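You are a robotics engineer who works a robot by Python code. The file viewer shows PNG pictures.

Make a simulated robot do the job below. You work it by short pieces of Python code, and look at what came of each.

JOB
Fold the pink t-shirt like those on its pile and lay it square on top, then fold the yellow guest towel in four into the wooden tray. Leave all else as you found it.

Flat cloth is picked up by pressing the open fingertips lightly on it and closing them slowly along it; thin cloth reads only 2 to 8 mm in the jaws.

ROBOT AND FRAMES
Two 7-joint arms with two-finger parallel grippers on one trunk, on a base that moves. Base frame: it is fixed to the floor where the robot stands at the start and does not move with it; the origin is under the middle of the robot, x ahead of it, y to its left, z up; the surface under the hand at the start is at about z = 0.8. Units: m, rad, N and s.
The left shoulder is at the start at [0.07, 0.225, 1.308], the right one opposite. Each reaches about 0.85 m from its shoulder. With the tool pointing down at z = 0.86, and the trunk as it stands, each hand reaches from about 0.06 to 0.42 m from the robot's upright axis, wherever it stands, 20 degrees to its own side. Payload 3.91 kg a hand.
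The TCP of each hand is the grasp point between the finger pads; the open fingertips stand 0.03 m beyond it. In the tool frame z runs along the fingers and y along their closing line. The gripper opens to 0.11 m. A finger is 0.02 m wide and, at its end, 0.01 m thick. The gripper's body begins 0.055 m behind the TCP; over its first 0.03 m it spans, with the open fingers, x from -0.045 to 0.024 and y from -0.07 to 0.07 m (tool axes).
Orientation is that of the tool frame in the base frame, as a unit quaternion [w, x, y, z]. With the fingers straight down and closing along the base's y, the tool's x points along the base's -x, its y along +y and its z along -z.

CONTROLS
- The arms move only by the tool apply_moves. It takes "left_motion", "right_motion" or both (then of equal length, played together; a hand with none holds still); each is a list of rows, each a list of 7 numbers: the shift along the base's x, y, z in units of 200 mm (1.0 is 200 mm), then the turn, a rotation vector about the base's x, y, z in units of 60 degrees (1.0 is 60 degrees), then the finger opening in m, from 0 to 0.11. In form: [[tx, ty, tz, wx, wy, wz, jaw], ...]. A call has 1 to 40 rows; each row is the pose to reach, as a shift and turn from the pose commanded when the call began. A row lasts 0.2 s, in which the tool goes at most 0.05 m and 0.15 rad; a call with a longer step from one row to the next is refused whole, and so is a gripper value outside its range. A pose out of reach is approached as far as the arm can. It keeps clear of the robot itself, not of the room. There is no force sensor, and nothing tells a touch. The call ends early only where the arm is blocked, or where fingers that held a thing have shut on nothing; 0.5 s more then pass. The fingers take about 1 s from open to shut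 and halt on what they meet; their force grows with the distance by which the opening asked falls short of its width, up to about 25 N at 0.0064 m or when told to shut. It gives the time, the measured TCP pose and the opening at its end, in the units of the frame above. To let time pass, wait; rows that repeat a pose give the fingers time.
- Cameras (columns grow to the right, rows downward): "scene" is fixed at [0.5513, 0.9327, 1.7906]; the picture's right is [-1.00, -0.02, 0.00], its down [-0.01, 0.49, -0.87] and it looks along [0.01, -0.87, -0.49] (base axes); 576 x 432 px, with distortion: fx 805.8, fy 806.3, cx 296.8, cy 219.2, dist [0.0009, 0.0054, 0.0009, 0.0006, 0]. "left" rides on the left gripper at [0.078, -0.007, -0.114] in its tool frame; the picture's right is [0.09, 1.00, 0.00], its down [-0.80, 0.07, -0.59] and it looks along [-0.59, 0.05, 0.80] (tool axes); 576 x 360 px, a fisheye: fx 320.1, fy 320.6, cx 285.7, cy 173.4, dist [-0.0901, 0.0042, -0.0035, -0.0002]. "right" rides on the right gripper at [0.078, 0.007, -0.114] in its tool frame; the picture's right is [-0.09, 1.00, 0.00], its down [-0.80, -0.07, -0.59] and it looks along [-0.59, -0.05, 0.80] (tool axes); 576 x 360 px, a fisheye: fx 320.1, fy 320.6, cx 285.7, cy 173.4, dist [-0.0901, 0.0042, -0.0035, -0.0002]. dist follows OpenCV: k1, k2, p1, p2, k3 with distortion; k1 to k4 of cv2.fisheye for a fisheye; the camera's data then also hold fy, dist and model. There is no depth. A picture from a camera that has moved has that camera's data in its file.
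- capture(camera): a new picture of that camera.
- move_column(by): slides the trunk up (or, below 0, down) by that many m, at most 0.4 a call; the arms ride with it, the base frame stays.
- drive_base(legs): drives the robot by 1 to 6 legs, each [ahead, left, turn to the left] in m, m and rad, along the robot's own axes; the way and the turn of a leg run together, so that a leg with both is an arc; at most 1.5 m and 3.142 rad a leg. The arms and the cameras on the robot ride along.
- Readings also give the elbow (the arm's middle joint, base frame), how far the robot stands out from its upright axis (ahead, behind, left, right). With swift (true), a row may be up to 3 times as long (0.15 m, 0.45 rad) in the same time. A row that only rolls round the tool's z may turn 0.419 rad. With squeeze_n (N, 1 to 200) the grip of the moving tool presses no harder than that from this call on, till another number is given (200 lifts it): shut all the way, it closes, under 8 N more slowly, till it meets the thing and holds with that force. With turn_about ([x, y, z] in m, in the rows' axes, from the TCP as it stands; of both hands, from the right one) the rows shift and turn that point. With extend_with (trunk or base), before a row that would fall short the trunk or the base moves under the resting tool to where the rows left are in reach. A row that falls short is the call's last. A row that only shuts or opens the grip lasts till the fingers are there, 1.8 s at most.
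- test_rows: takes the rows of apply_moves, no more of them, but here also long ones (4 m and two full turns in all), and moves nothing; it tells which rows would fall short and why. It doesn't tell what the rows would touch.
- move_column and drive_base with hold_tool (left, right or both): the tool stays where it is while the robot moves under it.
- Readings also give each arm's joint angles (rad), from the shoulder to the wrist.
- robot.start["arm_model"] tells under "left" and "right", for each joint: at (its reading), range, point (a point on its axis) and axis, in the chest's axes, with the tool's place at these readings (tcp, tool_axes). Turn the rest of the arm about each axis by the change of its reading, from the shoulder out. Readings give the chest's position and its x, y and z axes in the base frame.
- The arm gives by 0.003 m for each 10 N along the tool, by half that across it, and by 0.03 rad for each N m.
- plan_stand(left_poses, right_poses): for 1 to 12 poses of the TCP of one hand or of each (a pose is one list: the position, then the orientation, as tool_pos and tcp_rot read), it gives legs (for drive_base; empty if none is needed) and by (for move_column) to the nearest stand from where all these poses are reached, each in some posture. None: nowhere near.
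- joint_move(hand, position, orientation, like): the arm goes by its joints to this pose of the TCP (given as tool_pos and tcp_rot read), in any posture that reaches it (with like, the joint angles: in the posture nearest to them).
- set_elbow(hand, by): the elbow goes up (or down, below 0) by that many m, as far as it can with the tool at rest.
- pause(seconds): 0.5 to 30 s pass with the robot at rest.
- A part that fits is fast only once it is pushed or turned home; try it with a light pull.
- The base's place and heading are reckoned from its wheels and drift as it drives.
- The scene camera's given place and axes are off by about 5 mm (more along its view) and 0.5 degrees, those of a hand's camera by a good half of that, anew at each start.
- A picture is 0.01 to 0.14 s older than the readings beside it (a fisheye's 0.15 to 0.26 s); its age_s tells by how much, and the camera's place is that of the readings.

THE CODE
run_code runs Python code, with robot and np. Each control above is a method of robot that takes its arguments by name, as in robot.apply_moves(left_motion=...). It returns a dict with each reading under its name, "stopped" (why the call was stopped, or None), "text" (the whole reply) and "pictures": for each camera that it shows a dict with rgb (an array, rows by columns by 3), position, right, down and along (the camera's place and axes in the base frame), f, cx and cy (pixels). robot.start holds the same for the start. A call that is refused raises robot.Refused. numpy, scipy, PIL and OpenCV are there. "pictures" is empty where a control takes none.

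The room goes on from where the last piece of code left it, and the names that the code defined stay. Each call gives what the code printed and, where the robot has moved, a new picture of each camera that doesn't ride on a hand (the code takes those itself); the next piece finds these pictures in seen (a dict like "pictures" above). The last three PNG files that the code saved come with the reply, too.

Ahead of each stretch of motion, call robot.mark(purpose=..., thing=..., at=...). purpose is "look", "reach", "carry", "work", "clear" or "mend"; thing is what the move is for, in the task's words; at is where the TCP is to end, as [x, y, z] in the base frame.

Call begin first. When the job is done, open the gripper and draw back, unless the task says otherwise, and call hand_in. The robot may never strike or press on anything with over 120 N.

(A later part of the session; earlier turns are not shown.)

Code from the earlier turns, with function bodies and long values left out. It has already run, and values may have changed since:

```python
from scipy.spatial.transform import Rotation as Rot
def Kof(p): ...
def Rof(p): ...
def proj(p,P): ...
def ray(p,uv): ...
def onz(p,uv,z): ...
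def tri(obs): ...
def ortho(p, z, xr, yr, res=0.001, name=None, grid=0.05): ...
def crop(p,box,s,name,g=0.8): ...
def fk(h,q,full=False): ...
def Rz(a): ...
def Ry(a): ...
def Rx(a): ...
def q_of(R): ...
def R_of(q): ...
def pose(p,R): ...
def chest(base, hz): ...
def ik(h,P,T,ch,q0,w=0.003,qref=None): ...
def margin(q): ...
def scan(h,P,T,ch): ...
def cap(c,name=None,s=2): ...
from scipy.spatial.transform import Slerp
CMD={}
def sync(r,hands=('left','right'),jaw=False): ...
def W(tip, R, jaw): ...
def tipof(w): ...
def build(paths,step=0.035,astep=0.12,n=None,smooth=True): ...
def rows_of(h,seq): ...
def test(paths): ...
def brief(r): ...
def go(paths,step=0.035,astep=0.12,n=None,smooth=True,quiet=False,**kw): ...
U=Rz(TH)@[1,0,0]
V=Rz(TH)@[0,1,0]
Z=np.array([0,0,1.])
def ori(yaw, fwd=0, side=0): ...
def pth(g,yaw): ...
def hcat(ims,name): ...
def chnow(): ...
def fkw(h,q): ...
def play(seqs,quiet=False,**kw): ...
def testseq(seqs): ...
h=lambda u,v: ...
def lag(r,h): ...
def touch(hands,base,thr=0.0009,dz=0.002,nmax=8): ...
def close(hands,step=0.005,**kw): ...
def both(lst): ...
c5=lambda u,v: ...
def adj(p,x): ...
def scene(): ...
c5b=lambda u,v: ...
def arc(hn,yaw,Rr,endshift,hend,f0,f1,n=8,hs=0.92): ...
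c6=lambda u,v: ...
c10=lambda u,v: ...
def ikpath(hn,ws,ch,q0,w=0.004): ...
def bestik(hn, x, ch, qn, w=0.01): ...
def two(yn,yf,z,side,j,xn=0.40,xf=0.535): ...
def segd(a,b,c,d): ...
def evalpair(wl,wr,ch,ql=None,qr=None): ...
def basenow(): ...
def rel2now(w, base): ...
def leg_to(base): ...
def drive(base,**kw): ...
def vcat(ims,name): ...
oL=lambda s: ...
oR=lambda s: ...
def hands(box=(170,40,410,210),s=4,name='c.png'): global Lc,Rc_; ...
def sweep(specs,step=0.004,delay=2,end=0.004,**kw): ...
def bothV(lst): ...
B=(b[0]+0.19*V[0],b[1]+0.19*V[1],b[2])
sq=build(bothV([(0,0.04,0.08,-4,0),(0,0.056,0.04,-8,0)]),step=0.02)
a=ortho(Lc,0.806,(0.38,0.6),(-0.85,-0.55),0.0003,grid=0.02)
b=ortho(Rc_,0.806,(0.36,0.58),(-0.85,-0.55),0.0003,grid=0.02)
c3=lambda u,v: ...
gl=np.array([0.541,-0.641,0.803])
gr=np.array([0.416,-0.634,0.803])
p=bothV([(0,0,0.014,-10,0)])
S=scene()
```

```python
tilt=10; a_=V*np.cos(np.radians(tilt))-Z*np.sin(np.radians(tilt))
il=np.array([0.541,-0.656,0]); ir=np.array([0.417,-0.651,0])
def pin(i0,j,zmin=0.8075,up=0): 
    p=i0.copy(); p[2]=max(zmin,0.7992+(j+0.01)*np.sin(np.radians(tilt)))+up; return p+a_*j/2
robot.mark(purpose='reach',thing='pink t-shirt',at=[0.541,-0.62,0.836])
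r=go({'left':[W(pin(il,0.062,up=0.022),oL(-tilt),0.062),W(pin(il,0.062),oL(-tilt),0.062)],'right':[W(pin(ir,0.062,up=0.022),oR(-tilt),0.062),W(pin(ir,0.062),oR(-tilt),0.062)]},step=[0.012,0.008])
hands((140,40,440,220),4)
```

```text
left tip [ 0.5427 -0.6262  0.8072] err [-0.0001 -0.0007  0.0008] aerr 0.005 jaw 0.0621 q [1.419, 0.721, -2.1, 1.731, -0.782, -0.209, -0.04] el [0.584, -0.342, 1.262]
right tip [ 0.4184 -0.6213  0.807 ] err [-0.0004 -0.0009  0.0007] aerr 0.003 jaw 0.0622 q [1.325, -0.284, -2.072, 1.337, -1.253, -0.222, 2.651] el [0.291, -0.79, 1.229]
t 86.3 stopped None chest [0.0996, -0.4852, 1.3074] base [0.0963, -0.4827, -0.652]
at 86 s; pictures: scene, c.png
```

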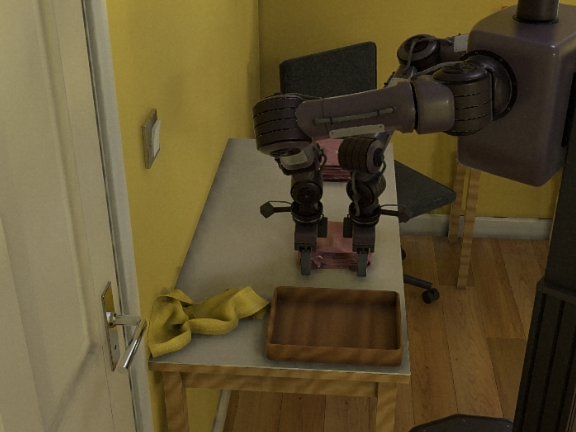

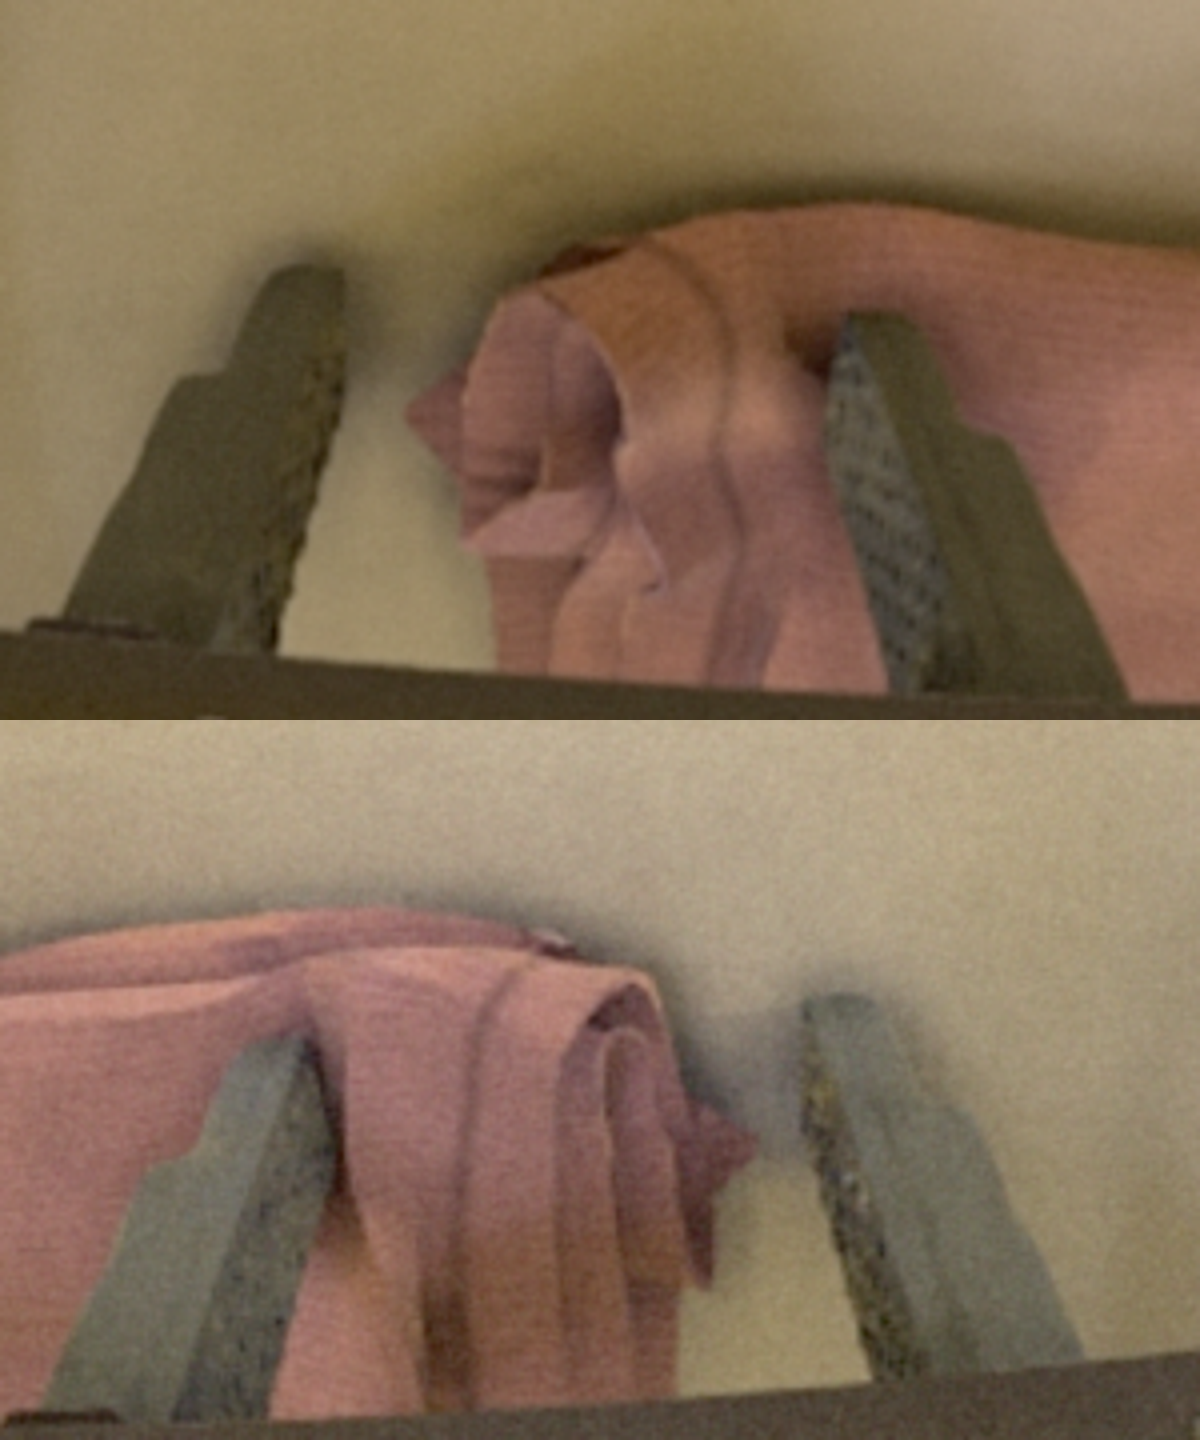

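```python
js=list(np.arange(0.058,0.0,-0.004))+[0,0]
jp=[0.062,0.062]+js
sq={hn:[W(pin(i0,max(jp[k],0.012)),o(-tilt),max(0,float(js[k]) if js[k]>0.009 else 0)) for k in range(len(js))] for hn,i0,o in [('left',il,oL),('right',ir,oR)]}
robot.mark(purpose='reach',thing='pink t-shirt',at=[0.541,-0.645,0.836])
r=play(sq)
S=scene();crop(S,(270,190,400,290),8,'c2.png')
hands((140,40,440,220),4)
```

```text
left tip [ 0.5412 -0.6497  0.8085] err [-0.0001  0.0005  0.002 ] aerr 0.005 jaw 0.0067 q [1.407, 0.654, -2.068, 1.672, -0.805, -0.188, -0.012] el [0.583, -0.362, 1.257]
right tip [ 0.4173 -0.6446  0.808 ] err [-0.      0.0003  0.0016] aerr 0.007 jaw 0.0082 q [1.342, -0.216, -2.07, 1.377, -1.236, -0.225, 2.615] el [0.285, -0.81, 1.233]
t 90.3 stopped None chest [0.0986, -0.4842, 1.3074] base [0.0963, -0.4826, -0.652]
at 90 s; pictures: scene, c2.png, c.png
```

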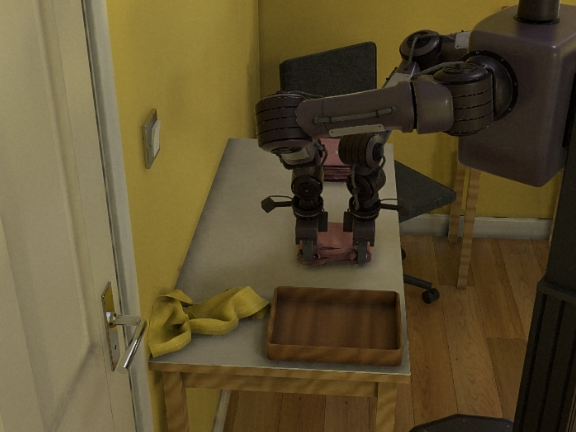

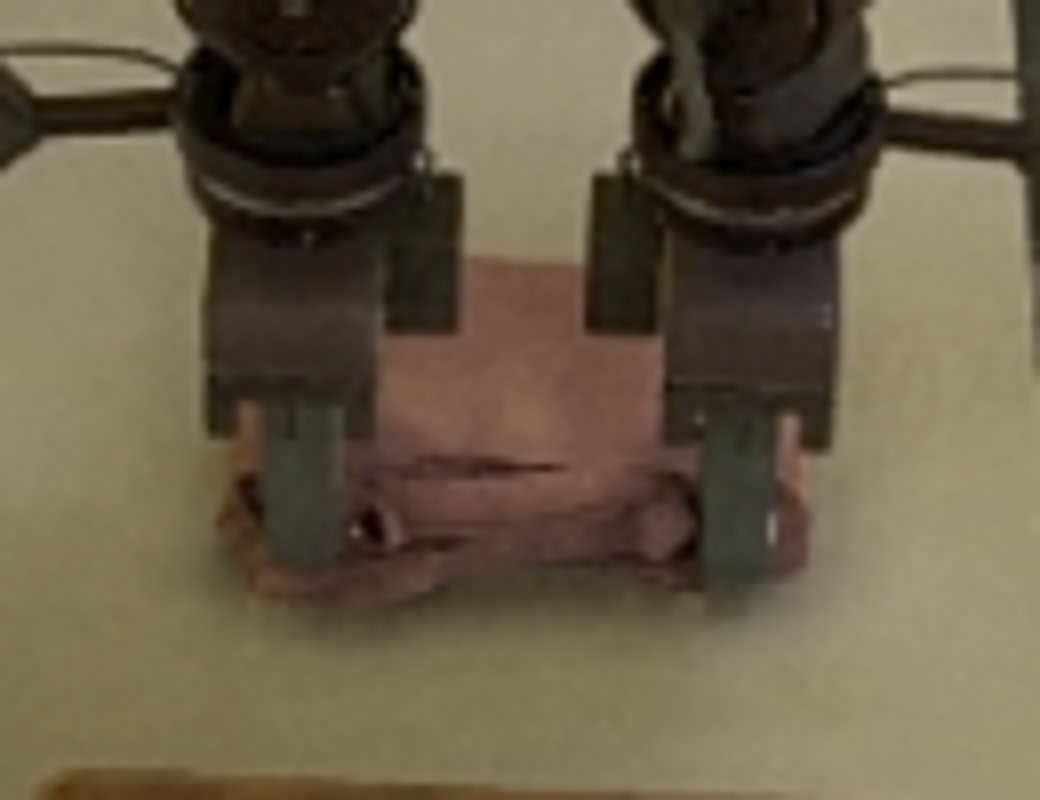

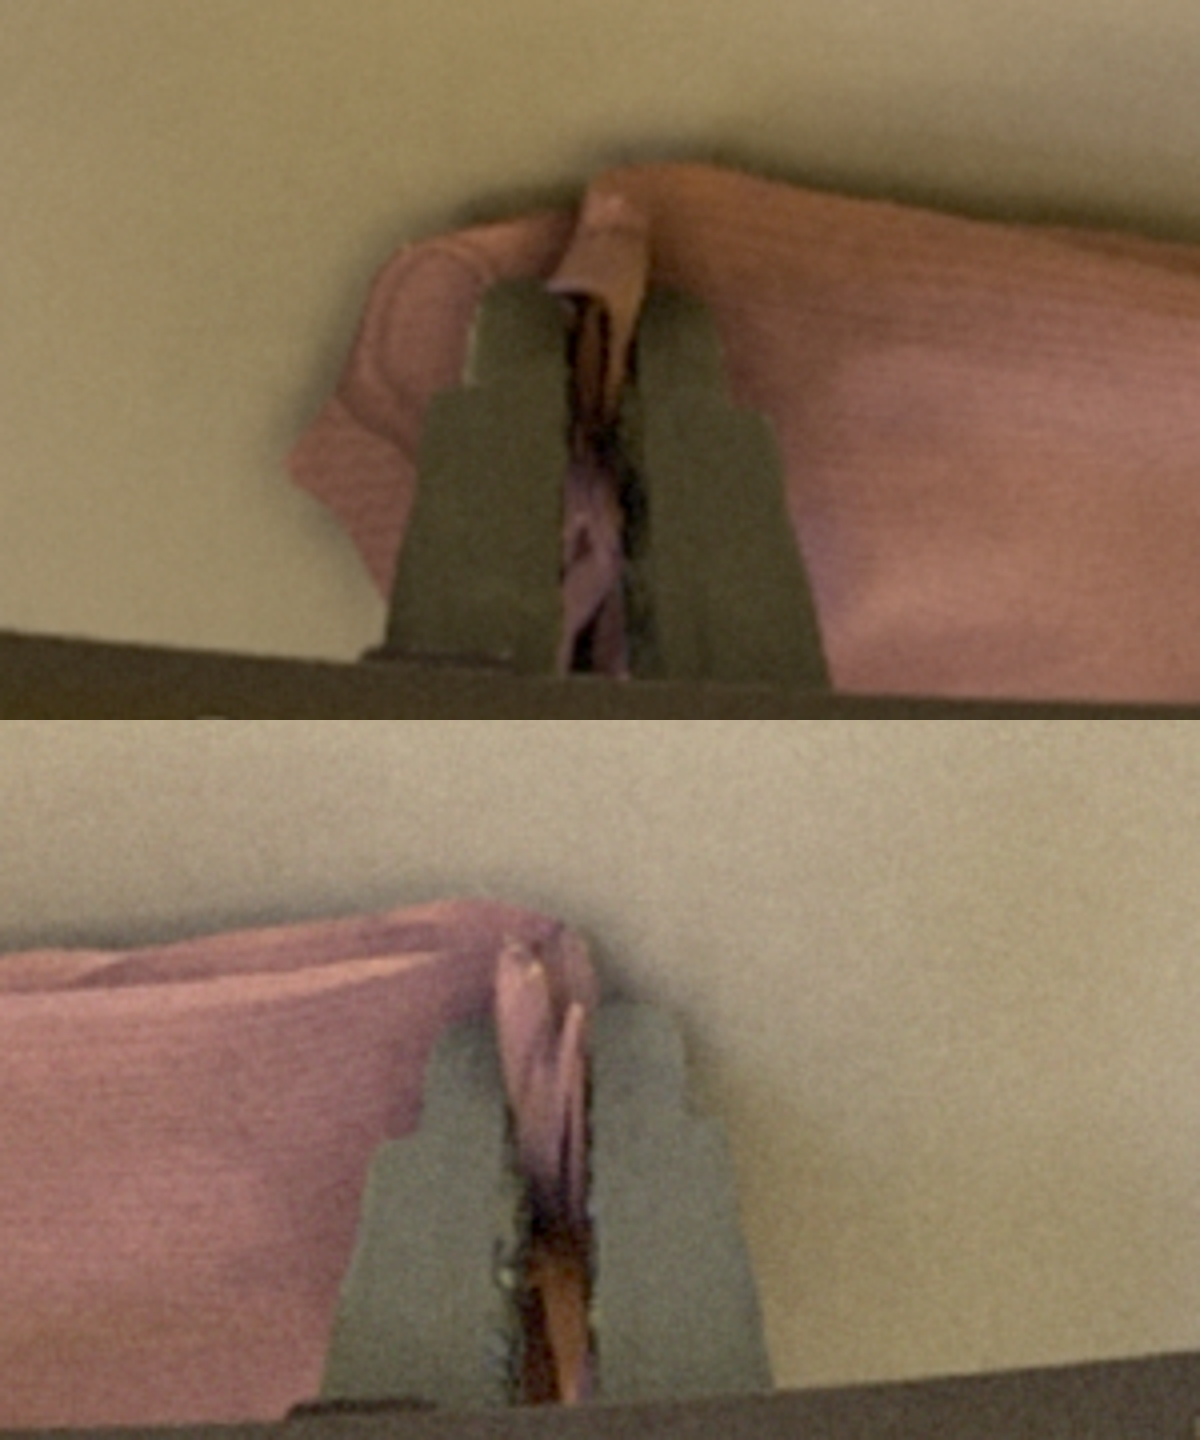

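```python
c4=lambda u,v:(140+u/4-.375,40+v/4-.375)
print(onz(Lc,[c4(288,462),c4(335,398),c4(375,285),c4(405,248)],0.803))
def pin2(i0,j,th,zout):
    a=V*np.cos(np.radians(th))-Z*np.sin(np.radians(th)); p=i0.copy(); p[2]=zout+(j+0.01)*np.sin(np.radians(th)); return p+a*j/2
robot.mark(purpose='mend',thing='pink t-shirt',at=[0.541,-0.63,0.836])
il2=il-0.002*V
r=play({'left':[W(pin(il,0.012,up=0.002),oL(-10),0.02),W(pin(il,0.012,up=0.004),oL(-10),0.03),W(pin(il,0.02,up=0.004),oL(-10),0.042),W(pin(il2,0.032,up=0.004),oL(-10),0.042),W(pin(il2,0.042,up=0.004),oL(-10),0.042),W(pin2(il2,0.042,10,0.7995),oL(-10),0.042)]})
hands((140,40,440,220),4)
```

```text
[[ 0.52604691 -0.609923    0.803     ]
 [ 0.53551437 -0.61708834  0.803     ]
 [ 0.55161863 -0.6231511   0.803     ]
 [ 0.556479   -0.62708315  0.803     ]]
left tip [ 0.5415 -0.6379  0.806 ] err [-0.0005 -0.0004  0.0011] aerr 0.007 jaw 0.0424 q [1.403, 0.693, -2.077, 1.7, -0.789, -0.199, -0.031] el [0.583, -0.35, 1.257]
right tip [ 0.4173 -0.6451  0.8081] err [-0.     -0.0002  0.0017] aerr 0.007 jaw 0.0082 q [1.344, -0.215, -2.07, 1.381, -1.237, -0.225, 2.616] el [0.285, -0.811, 1.233]
t 91.8 stopped None chest [0.0993, -0.4849, 1.3074] base [0.0963, -0.4827, -0.652]
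at 92 s; pictures: scene, c.png
```

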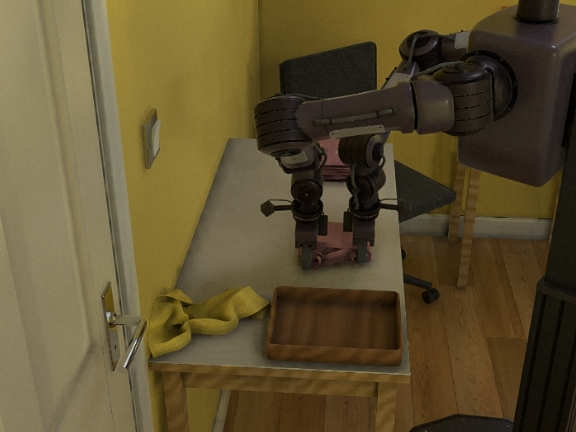

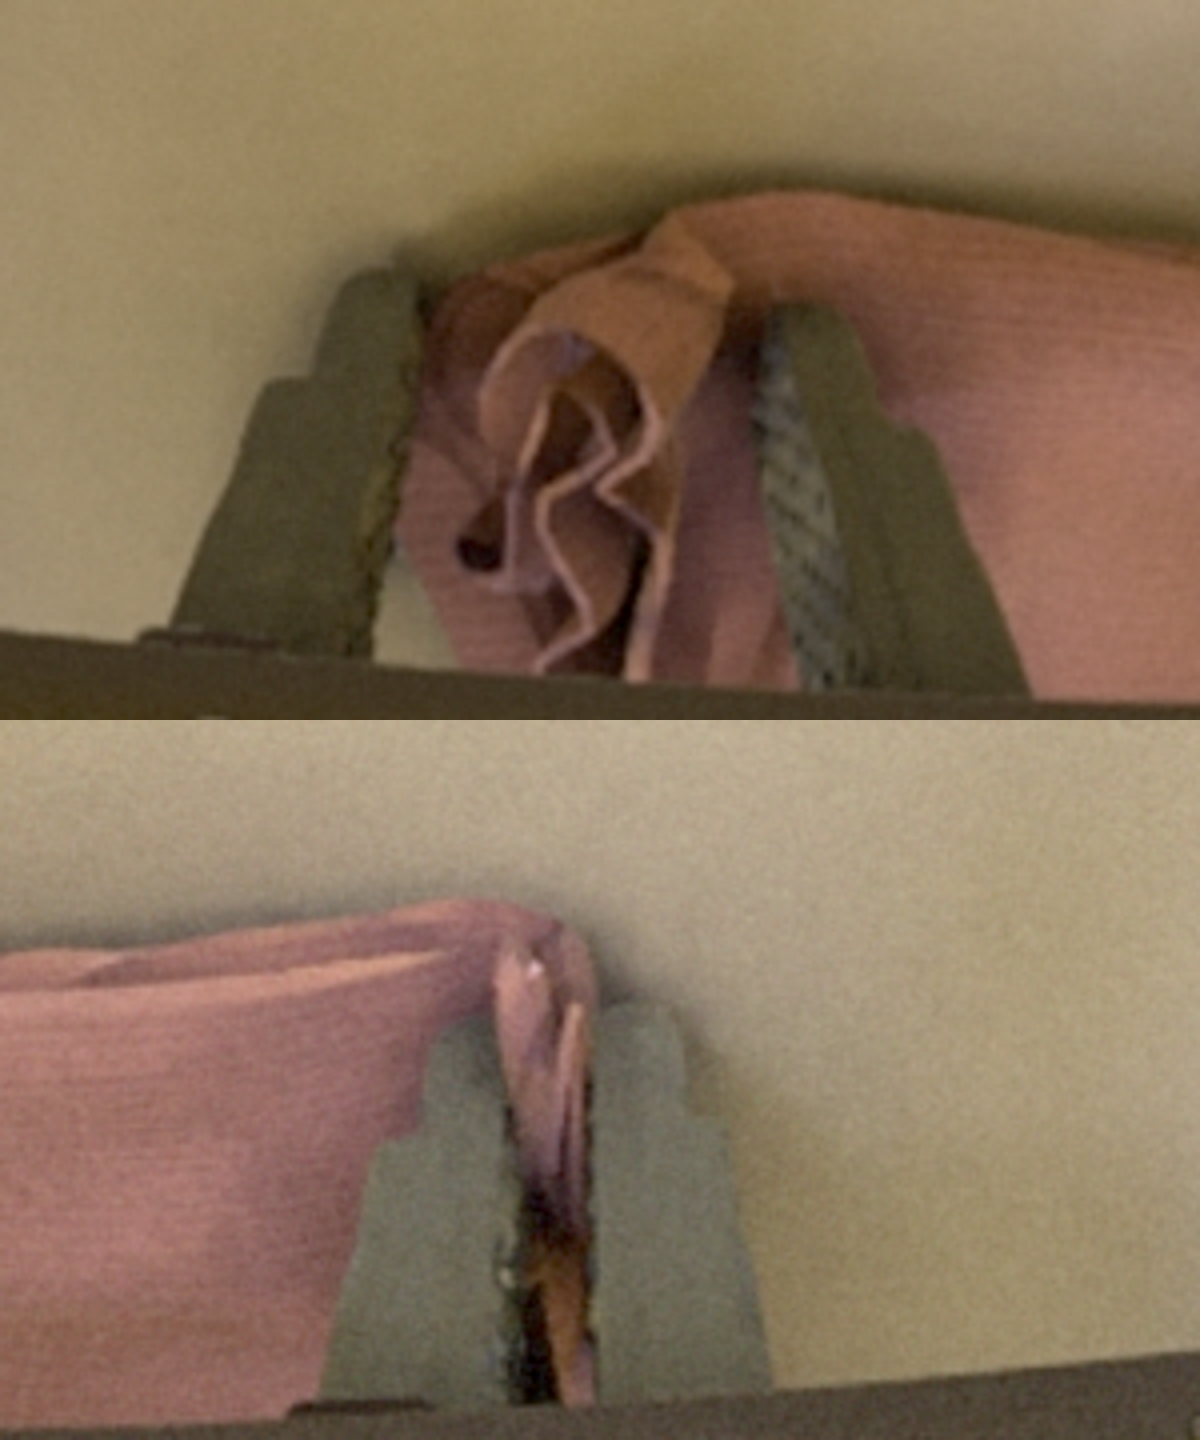

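```python
js=list(np.arange(0.038,0.009,-0.004))+[0,0,0]
jp=[0.042,0.042]+js
seq=[]
for k in range(len(js)):
    j=max(jp[k],0.011); th=min(21,max(10,np.degrees(np.arcsin(0.009/(j+0.01)))))
    seq.append(W(pin2(il2,j,th,0.7993),oL(-th),float(js[k])))
print(testseq({'left':seq}))
r=play({'left':seq})
S=scene();crop(S,(270,190,400,290),8,'c2.png')
hands((140,40,440,220),4)
```

```text
every row is in reach
left tip [ 0.541  -0.6529  0.8082] err [-0.0003  0.      0.0033] aerr 0.003 jaw 0.0061 q [1.37, 0.796, -2.101, 1.752, -0.548, -0.215, -0.154] el [0.581, -0.318, 1.254]
right tip [ 0.4172 -0.6452  0.808 ] err [-0.0001 -0.0002  0.0016] aerr 0.006 jaw 0.0082 q [1.342, -0.215, -2.072, 1.377, -1.236, -0.225, 2.615] el [0.285, -0.811, 1.233]
t 94.5 stopped None chest [0.0985, -0.4841, 1.3078] base [0.0963, -0.4826, -0.652]
at 94 s; pictures: scene, c2.png, c.png
```

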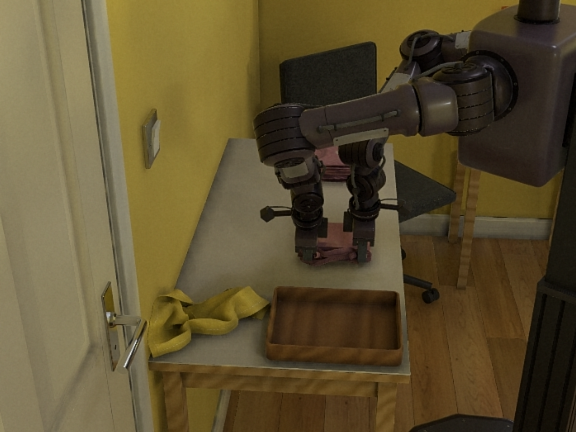

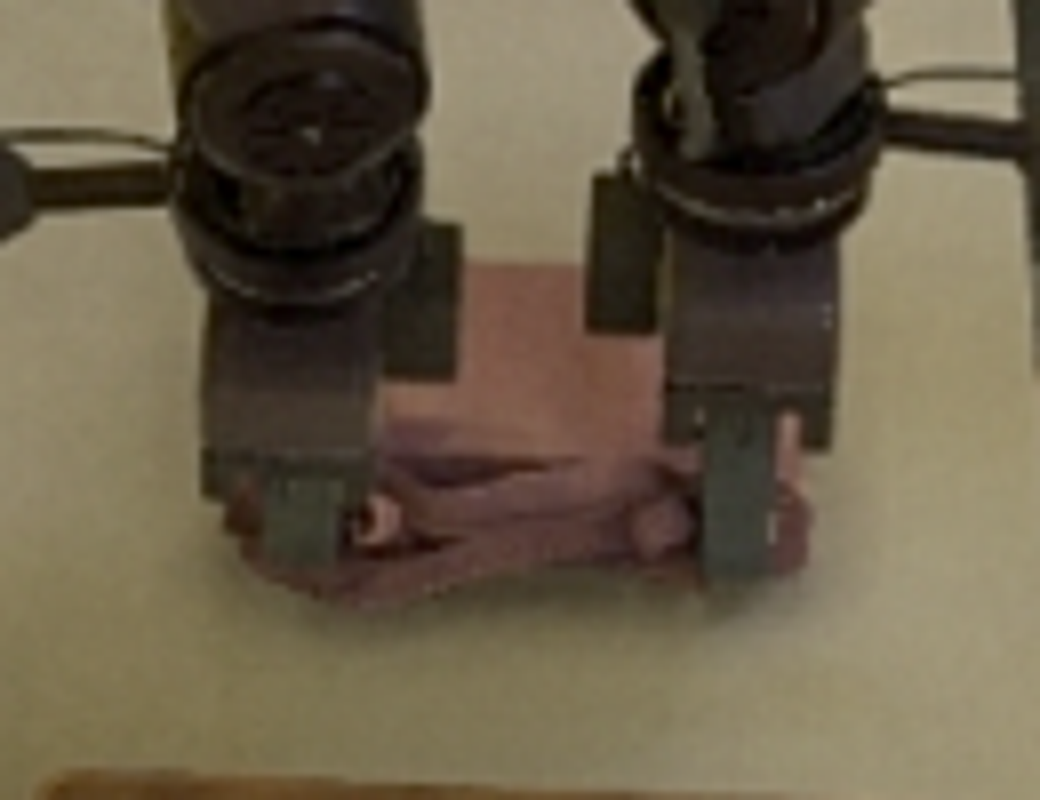

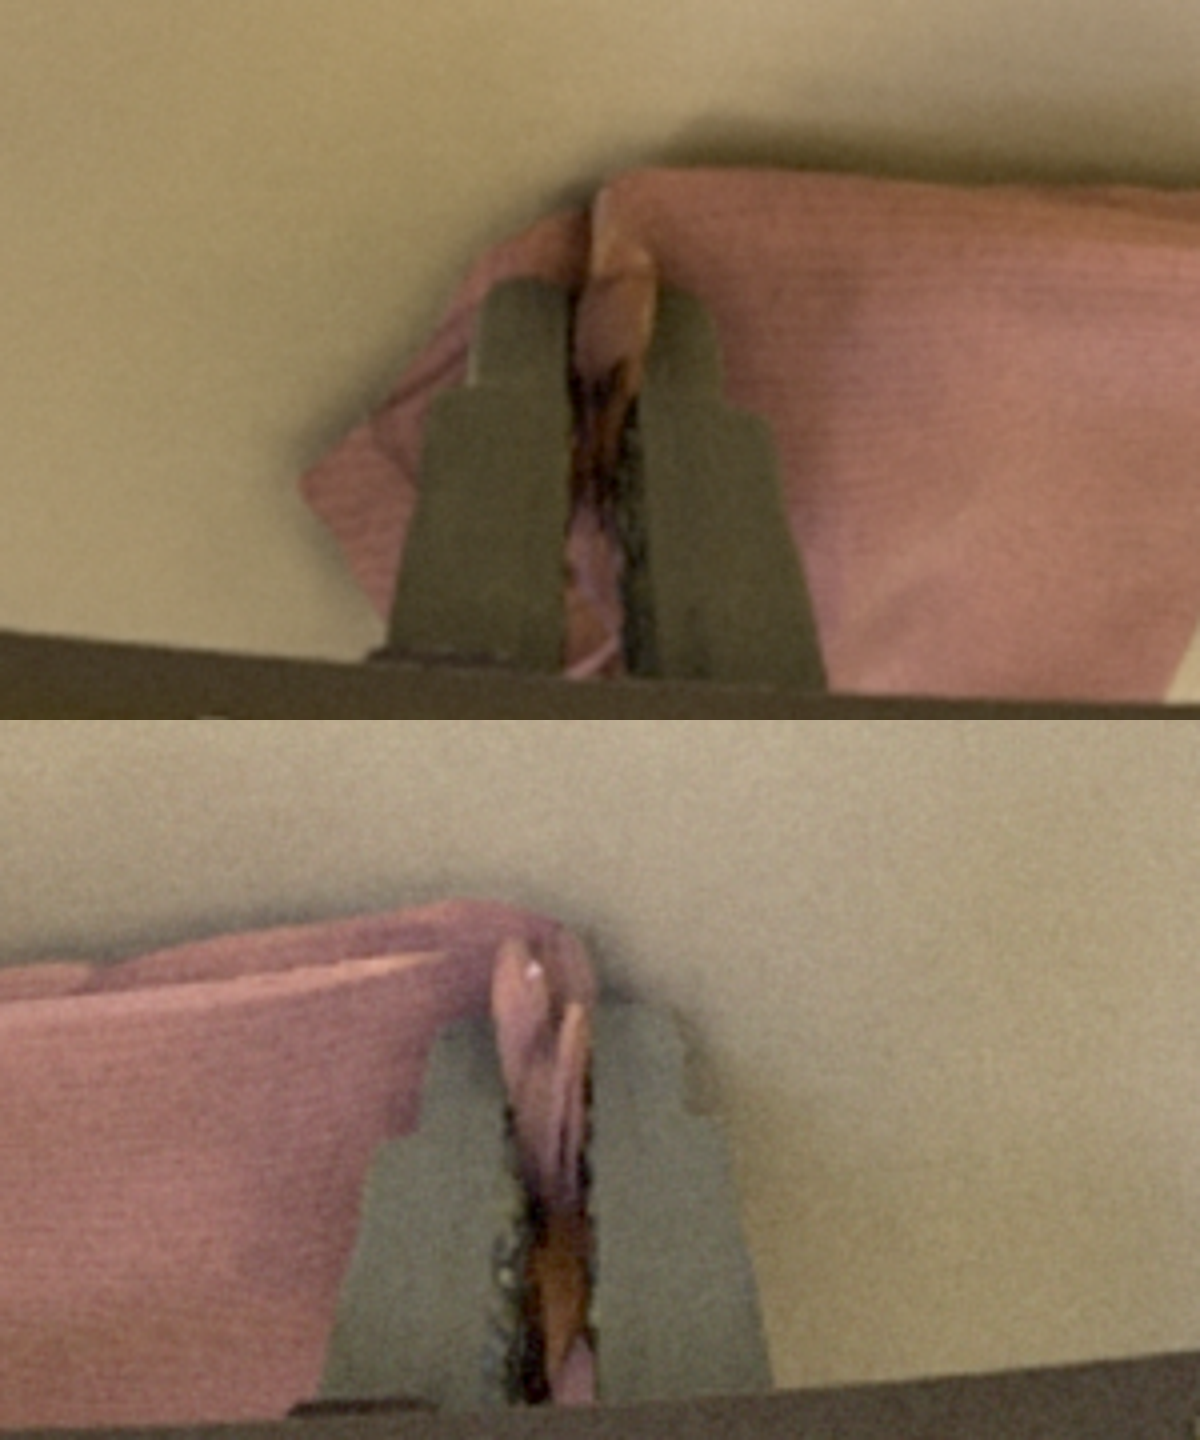

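```python
gl=tipof(CMD['left']);gr=tipof(CMD['right']); gl[2]=gr[2]=0.807
robot.mark(purpose='carry',thing='pink t-shirt',at=[0.54,-0.66,0.88])
r=go(bothV([(0,-0.01,0.045,-10,0)]),step=0.012)
S=scene();crop(S,(270,190,400,290),8,'c2.png')
hands((140,40,440,220),4)
```

```text
left tip [ 0.5405 -0.6631  0.8521] err [-0.     -0.0001  0.0001] aerr 0.005 jaw 0.0054 q [1.492, 0.665, -2.028, 1.744, -0.899, -0.157, 0.054] el [0.586, -0.361, 1.28]
right tip [ 0.4168 -0.6564  0.8523] err [ 0.0001 -0.0014  0.0004] aerr 0.006 jaw 0.0075 q [1.426, -0.154, -1.986, 1.499, -1.321, -0.199, 2.655] el [0.282, -0.83, 1.257]
t 96.0 stopped None chest [0.0998, -0.4861, 1.3076] base [0.0963, -0.4827, -0.652]
at 96 s; pictures: scene, c2.png, c.png
```

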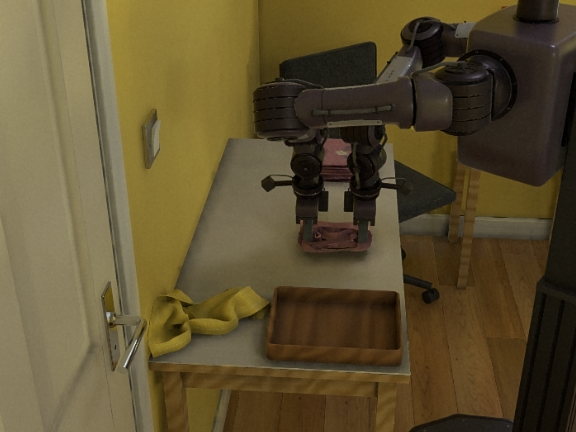

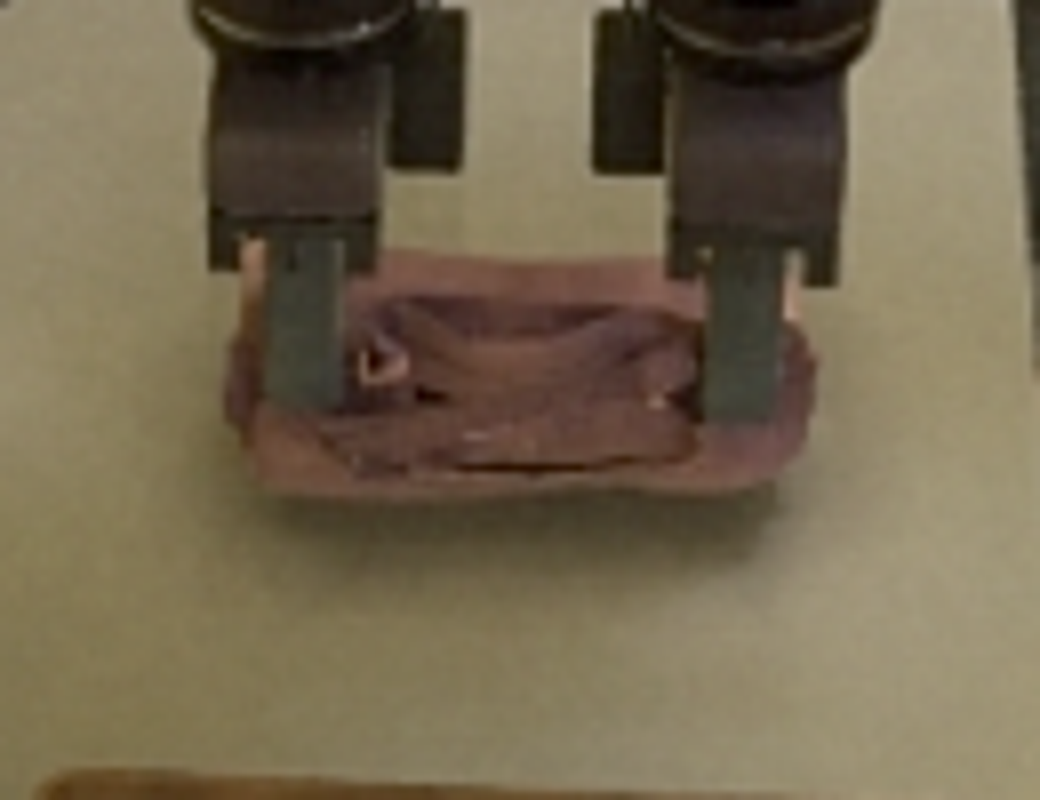

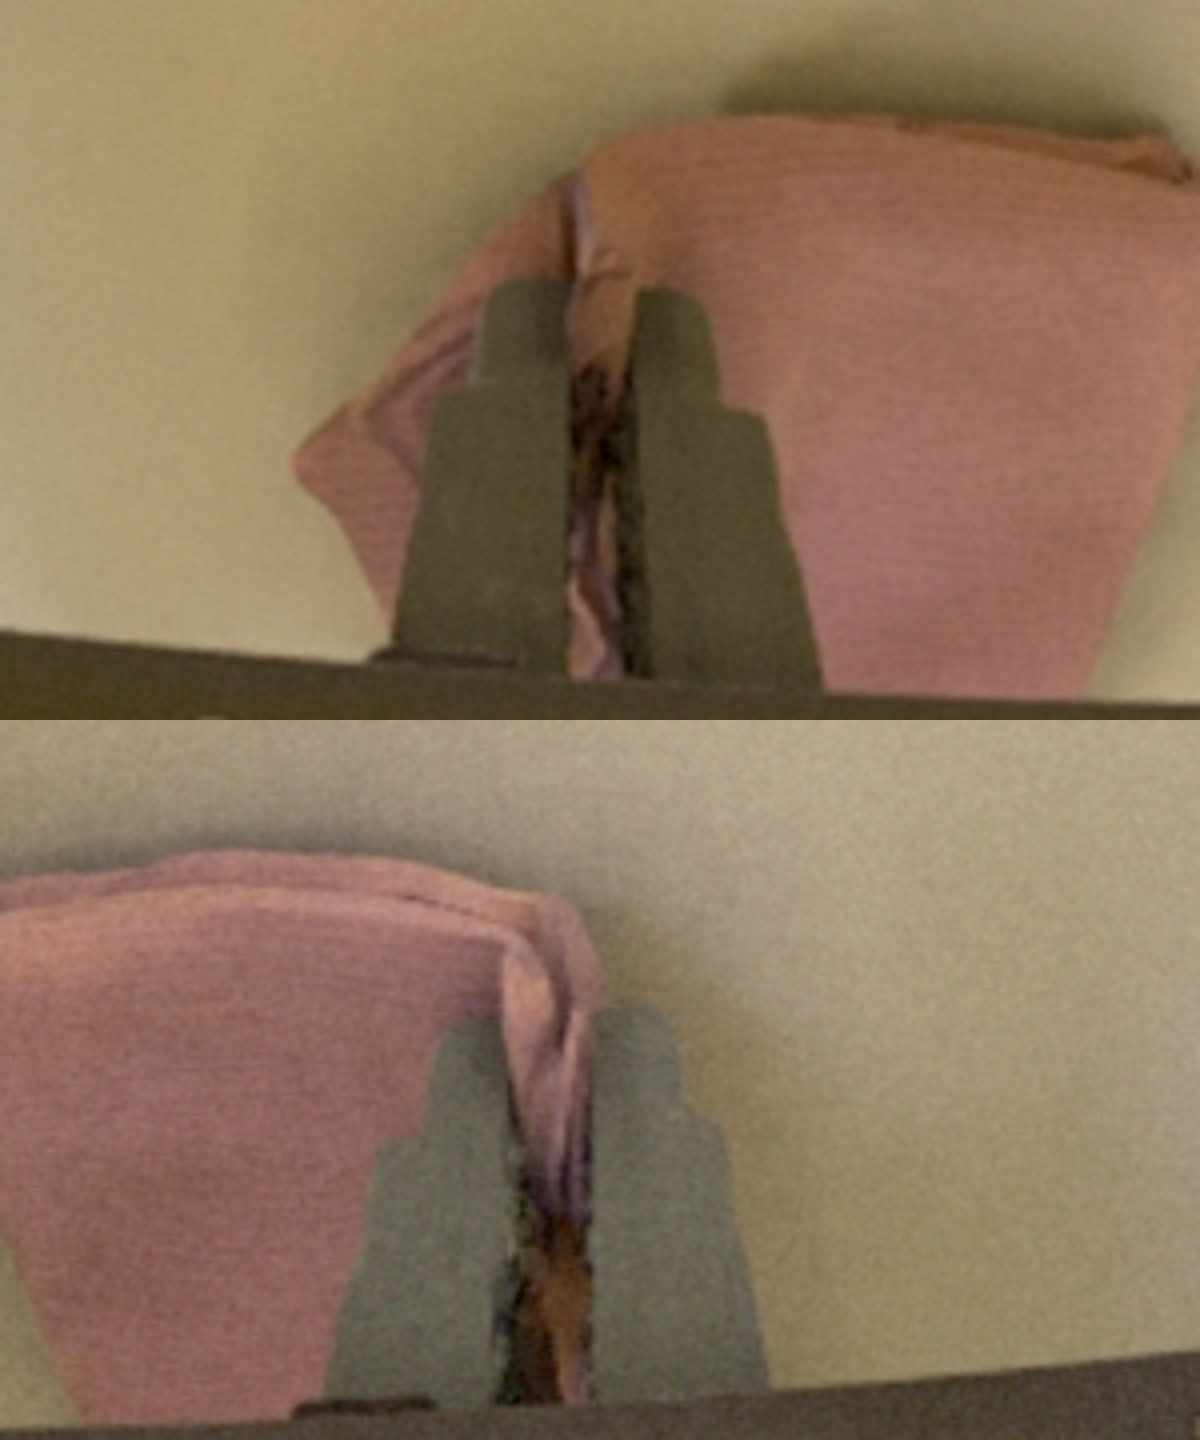

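```python
PC=np.array([0.447,-1.133,0.0]); HW=0.062
def lay(u,z,f,j=0,pc=None,yaw=0):
    pc=PC if pc is None else pc
    Ry_=Rz(yaw); c=pc+Ry_@(u*U)+z*Z
    return W(c+HW*Ry_@V,Ry_@ori(-90,f),j),W(c-HW*Ry_@V,Ry_@ori(90,f),j)
keys=[(-0.105,1.05,10),(-0.09,1.0,5),(-0.01,0.94,-10),(0.055,0.87,-25)]
for hz in [1.307,1.41]:
  for base in [(0.08,-1.04,-3),(0.02,-1.08,-3),(0.05,-1.02,-15),(-0.02,-1.1,-3)]:
    s=''
    for k in keys:
        ql,qr,e,m,d=evalpair(*lay(*k),chest(base,hz),np.array([1.5,0.4,-1.9,1.7,-1.1,0,1.2]),np.array([1.5,0.4,-1.9,1.7,-1.1,0,1.2]))
        s+=f' | e{e:.3f} m{m:.2f} d{d:.2f}'
    print(hz,base,s)
```

```text
1.307 (0.08, -1.04, -3)  | e0.041 m0.00 d0.11 | e0.006 m0.00 d0.12 | e0.000 m0.33 d0.12 | e0.001 m0.27 d0.09
1.307 (0.02, -1.08, -3)  | e0.001 m0.07 d0.12 | e0.000 m0.21 d0.12 | e0.000 m0.35 d0.11 | e0.002 m0.10 d0.06
1.307 (0.05, -1.02, -15)  | e0.001 m0.06 d0.12 | e0.000 m0.21 d0.12 | e0.000 m0.36 d0.12 | e0.002 m0.10 d0.07
1.307 (-0.02, -1.1, -3)  | e0.000 m0.23 d0.12 | e0.000 m0.36 d0.12 | e0.000 m0.35 d0.11 | e0.013 m0.00 d0.05
1.41 (0.08, -1.04, -3)  | e0.005 m0.00 d0.11 | e0.001 m0.18 d0.12 | e0.000 m0.34 d0.12 | e0.002 m0.11 d0.08
1.41 (0.02, -1.08, -3)  | e0.001 m0.19 d0.11 | e0.000 m0.34 d0.12 | e0.000 m0.35 d0.12 | e0.018 m0.00 d0.06
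1.41 (0.05, -1.02, -15)  | e0.001 m0.18 d0.12 | e0.000 m0.34 d0.12 | e0.000 m0.34 d0.12 | e0.016 m0.00 d0.07
1.41 (-0.02, -1.1, -3)  | e0.000 m0.34 d0.12 | e0.000 m0.36 d0.12 | e0.000 m0.33 d0.11 | e0.038 m0.00 d0.08
at 96 s; pictures: none, as the robot has not moved
```

```python
Cst=(0.04,-1.07,-3.3)
wl,wr=lay(-0.09,1.06,15); pl=rel2now(wl,Cst); pr=rel2now(wr,Cst)
def blend(w0l,w0r,w1l,w1r,n):
    # rigid blend of a pair of hands (keeps their distance)
    a0,b0,a1,b1=map(tipof,(w0l,w0r,w1l,w1r)); m0=(a0+b0)/2;m1=(a1+b1)/2; d0=a0-b0;d1=a1-b1
    t0=np.arctan2(d0[1],d0[0]);t1=np.arctan2(d1[1],d1[0]); dt=(t1-t0+np.pi)%(2*np.pi)-np.pi
    L=[];R=[]
    for i in range(1,n+1):
        s=i/n; m=m0+(m1-m0)*s; l=np.linalg.norm(d0[:2])*(1-s)+np.linalg.norm(d1[:2])*s
        d=np.array([l*np.cos(t0+dt*s),l*np.sin(t0+dt*s),d0[2]*(1-s)+d1[2]*s])
        L.append(W(m+d/2,Slerp([0,1],Rot.from_matrix([w0l[1],w1l[1]]))(s).as_matrix(),w1l[2]))
        R.append(W(m-d/2,Slerp([0,1],Rot.from_matrix([w0r[1],w1r[1]]))(s).as_matrix(),w1r[2]))
    return L,R
p=bothV([(0,-0.045,0.12,-5,0),(0,-0.10,0.215,0,0)])
print(tipof(p['left'][-1])-tipof(p['right'][-1]))
L,R=blend(p['left'][-1],p['right'][-1],pl,pr,5)
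print(testseq(build({'left':p['left']+L,'right':p['right']+R},step=0.022,astep=0.1)))
robot.mark(purpose='carry',thing='pink t-shirt',at=[0.535,-0.75,1.05])
r=go(p,step=0.02)
S=scene();crop(S,(250,110,420,290),5,'c2.png')
hands((140,40,440,220),3)
```

```text
[ 0.12384031 -0.00776955  0.        ]
every row is in reach
left tip [ 0.5348 -0.754   1.022 ] err [-0.0005 -0.0012  0.    ] aerr 0.006 jaw 0.0054 q [1.899, 0.265, -2.002, 1.52, -1.239, 0.33, 0.271] el [0.547, -0.47, 1.395]
right tip [ 0.4112 -0.7463  1.0218] err [-0.0004 -0.0015 -0.0002] aerr 0.004 jaw 0.0075 q [1.906, 0.272, -1.899, 1.868, -1.251, 0.237, 2.552] el [0.197, -0.925, 1.398]
t 99.3 stopped None chest [0.0993, -0.4876, 1.3079] base [0.0963, -0.4827, -0.652]
at 100 s; pictures: scene, c2.png, c.png
```

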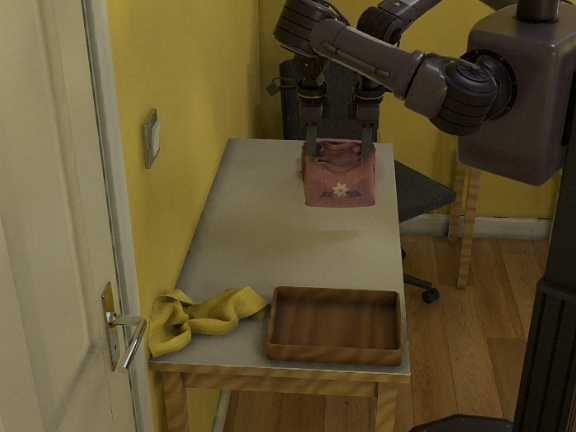

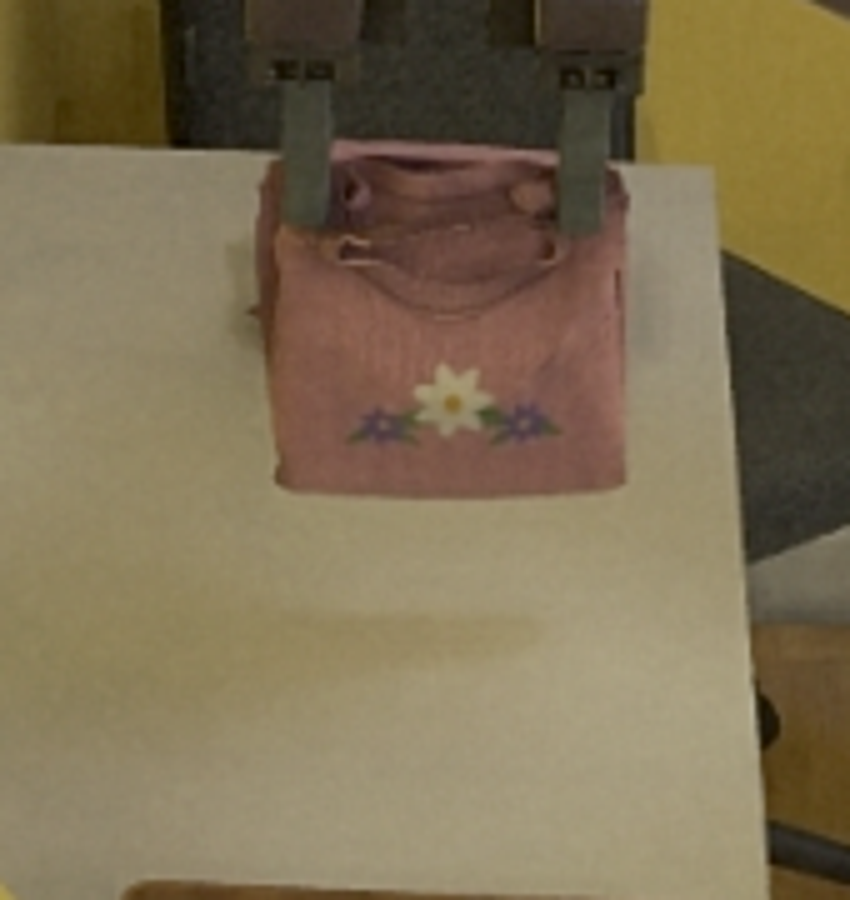

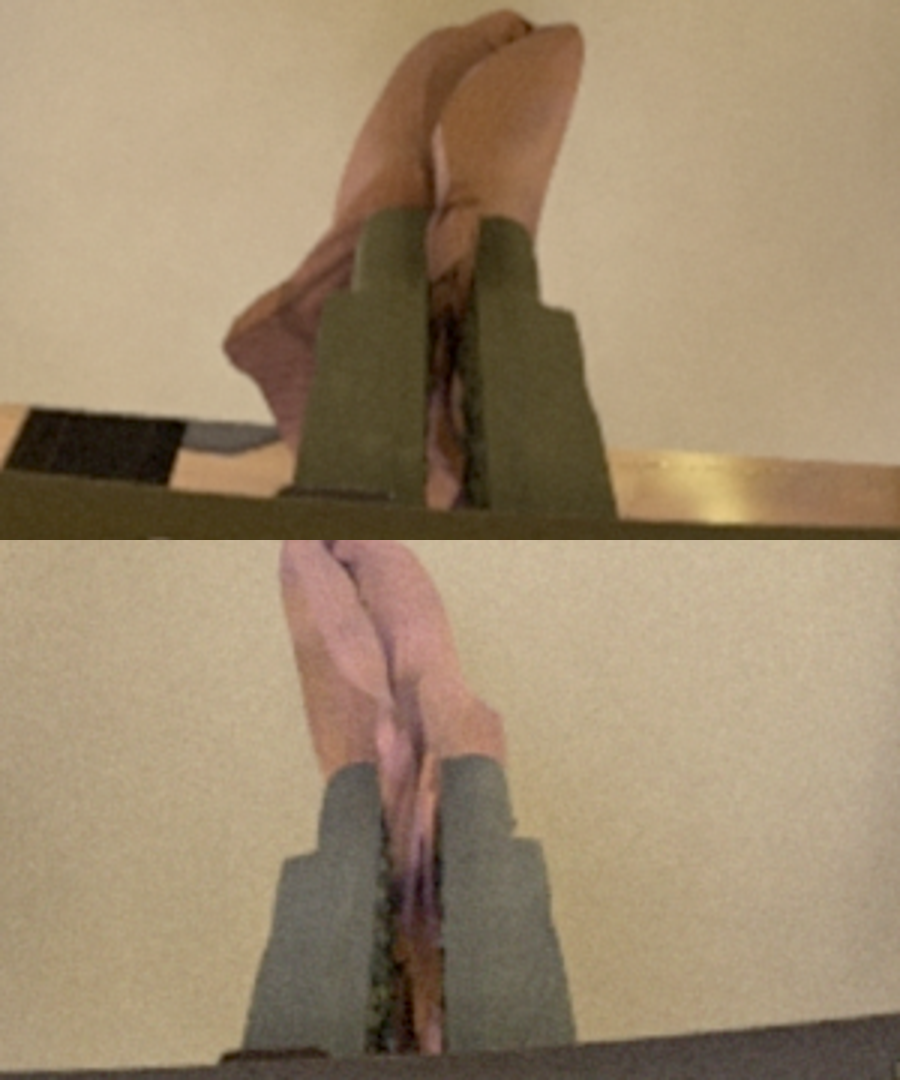

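```python
def ony(p,uv,y):
    v=ray(p,uv); t=(y-p['position'][1])/v[:,1]; return p['position']+v*t[:,None]
c5c=lambda u,v:(250+u/5-.4,110+v/5-.4)
print(ony(S,[c5c(280,487),c5c(450,497),c5c(625,487),c5c(452,402),c5c(305,229),c5c(582,237)],-0.75))
robot.mark(purpose='carry',thing='pink t-shirt',at=[float(x) for x in wl[0]])
L,R=blend(CMD['left'],CMD['right'],pl,pr,5)
r=go({'left':L,'right':R},step=0.022,astep=0.1)
r=drive(Cst)
S=scene();crop(S,(250,50,420,230),5,'c2.png')
L10=cap('left','l.png');R10=cap('right','r.png')
```

```text
[[ 0.54909025 -0.75        0.88233618]
 [ 0.46893134 -0.75        0.8782079 ]
 [ 0.38690979 -0.75        0.88481482]
 [ 0.46961289 -0.75        0.92843755]
 [ 0.53926672 -0.75        1.0157243 ]
 [ 0.41328355 -0.75        1.01348099]]
left tip [ 0.3639 -0.6603  1.06  ] err [-0.0003 -0.0015  0.    ] aerr 0.004 jaw 0.0053 q [2.162, 0.213, -1.841, 2.36, -1.206, 0.093, 2.121] el [0.512, -0.464, 1.47]
right tip [ 0.2902 -0.7603  1.0609] err [ 0.0012 -0.003   0.0009] aerr 0.01 jaw 0.0074 q [1.932, 0.578, -1.696, 2.517, -1.459, -0.007, 1.937] el [0.119, -0.972, 1.399]
t 104.0 stopped None chest [0.0978, -0.4872, 1.3086] base [0.0963, -0.4827, -0.652]
left tip [ 0.364  -1.0645  1.0601] err [0. 0. 0.] aerr 0.0 jaw 0.0053 q [2.164, 0.215, -1.841, 2.361, -1.206, 0.093, 2.119] el [0.378, -0.818, 1.47]
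right tip [ 0.3583 -1.1892  1.0606] err [0. 0. 0.] aerr 0.0 jaw 0.0074 q [1.932, 0.578, -1.696, 2.519, -1.459, -0.007, 1.939] el [0.334, -1.459, 1.399]
t 108.1 stopped None chest [0.0466, -1.069, 1.3086] base [0.0417, -1.0702, -0.064]
at 108 s; pictures: scene, c2.png, l.png, r.png
```

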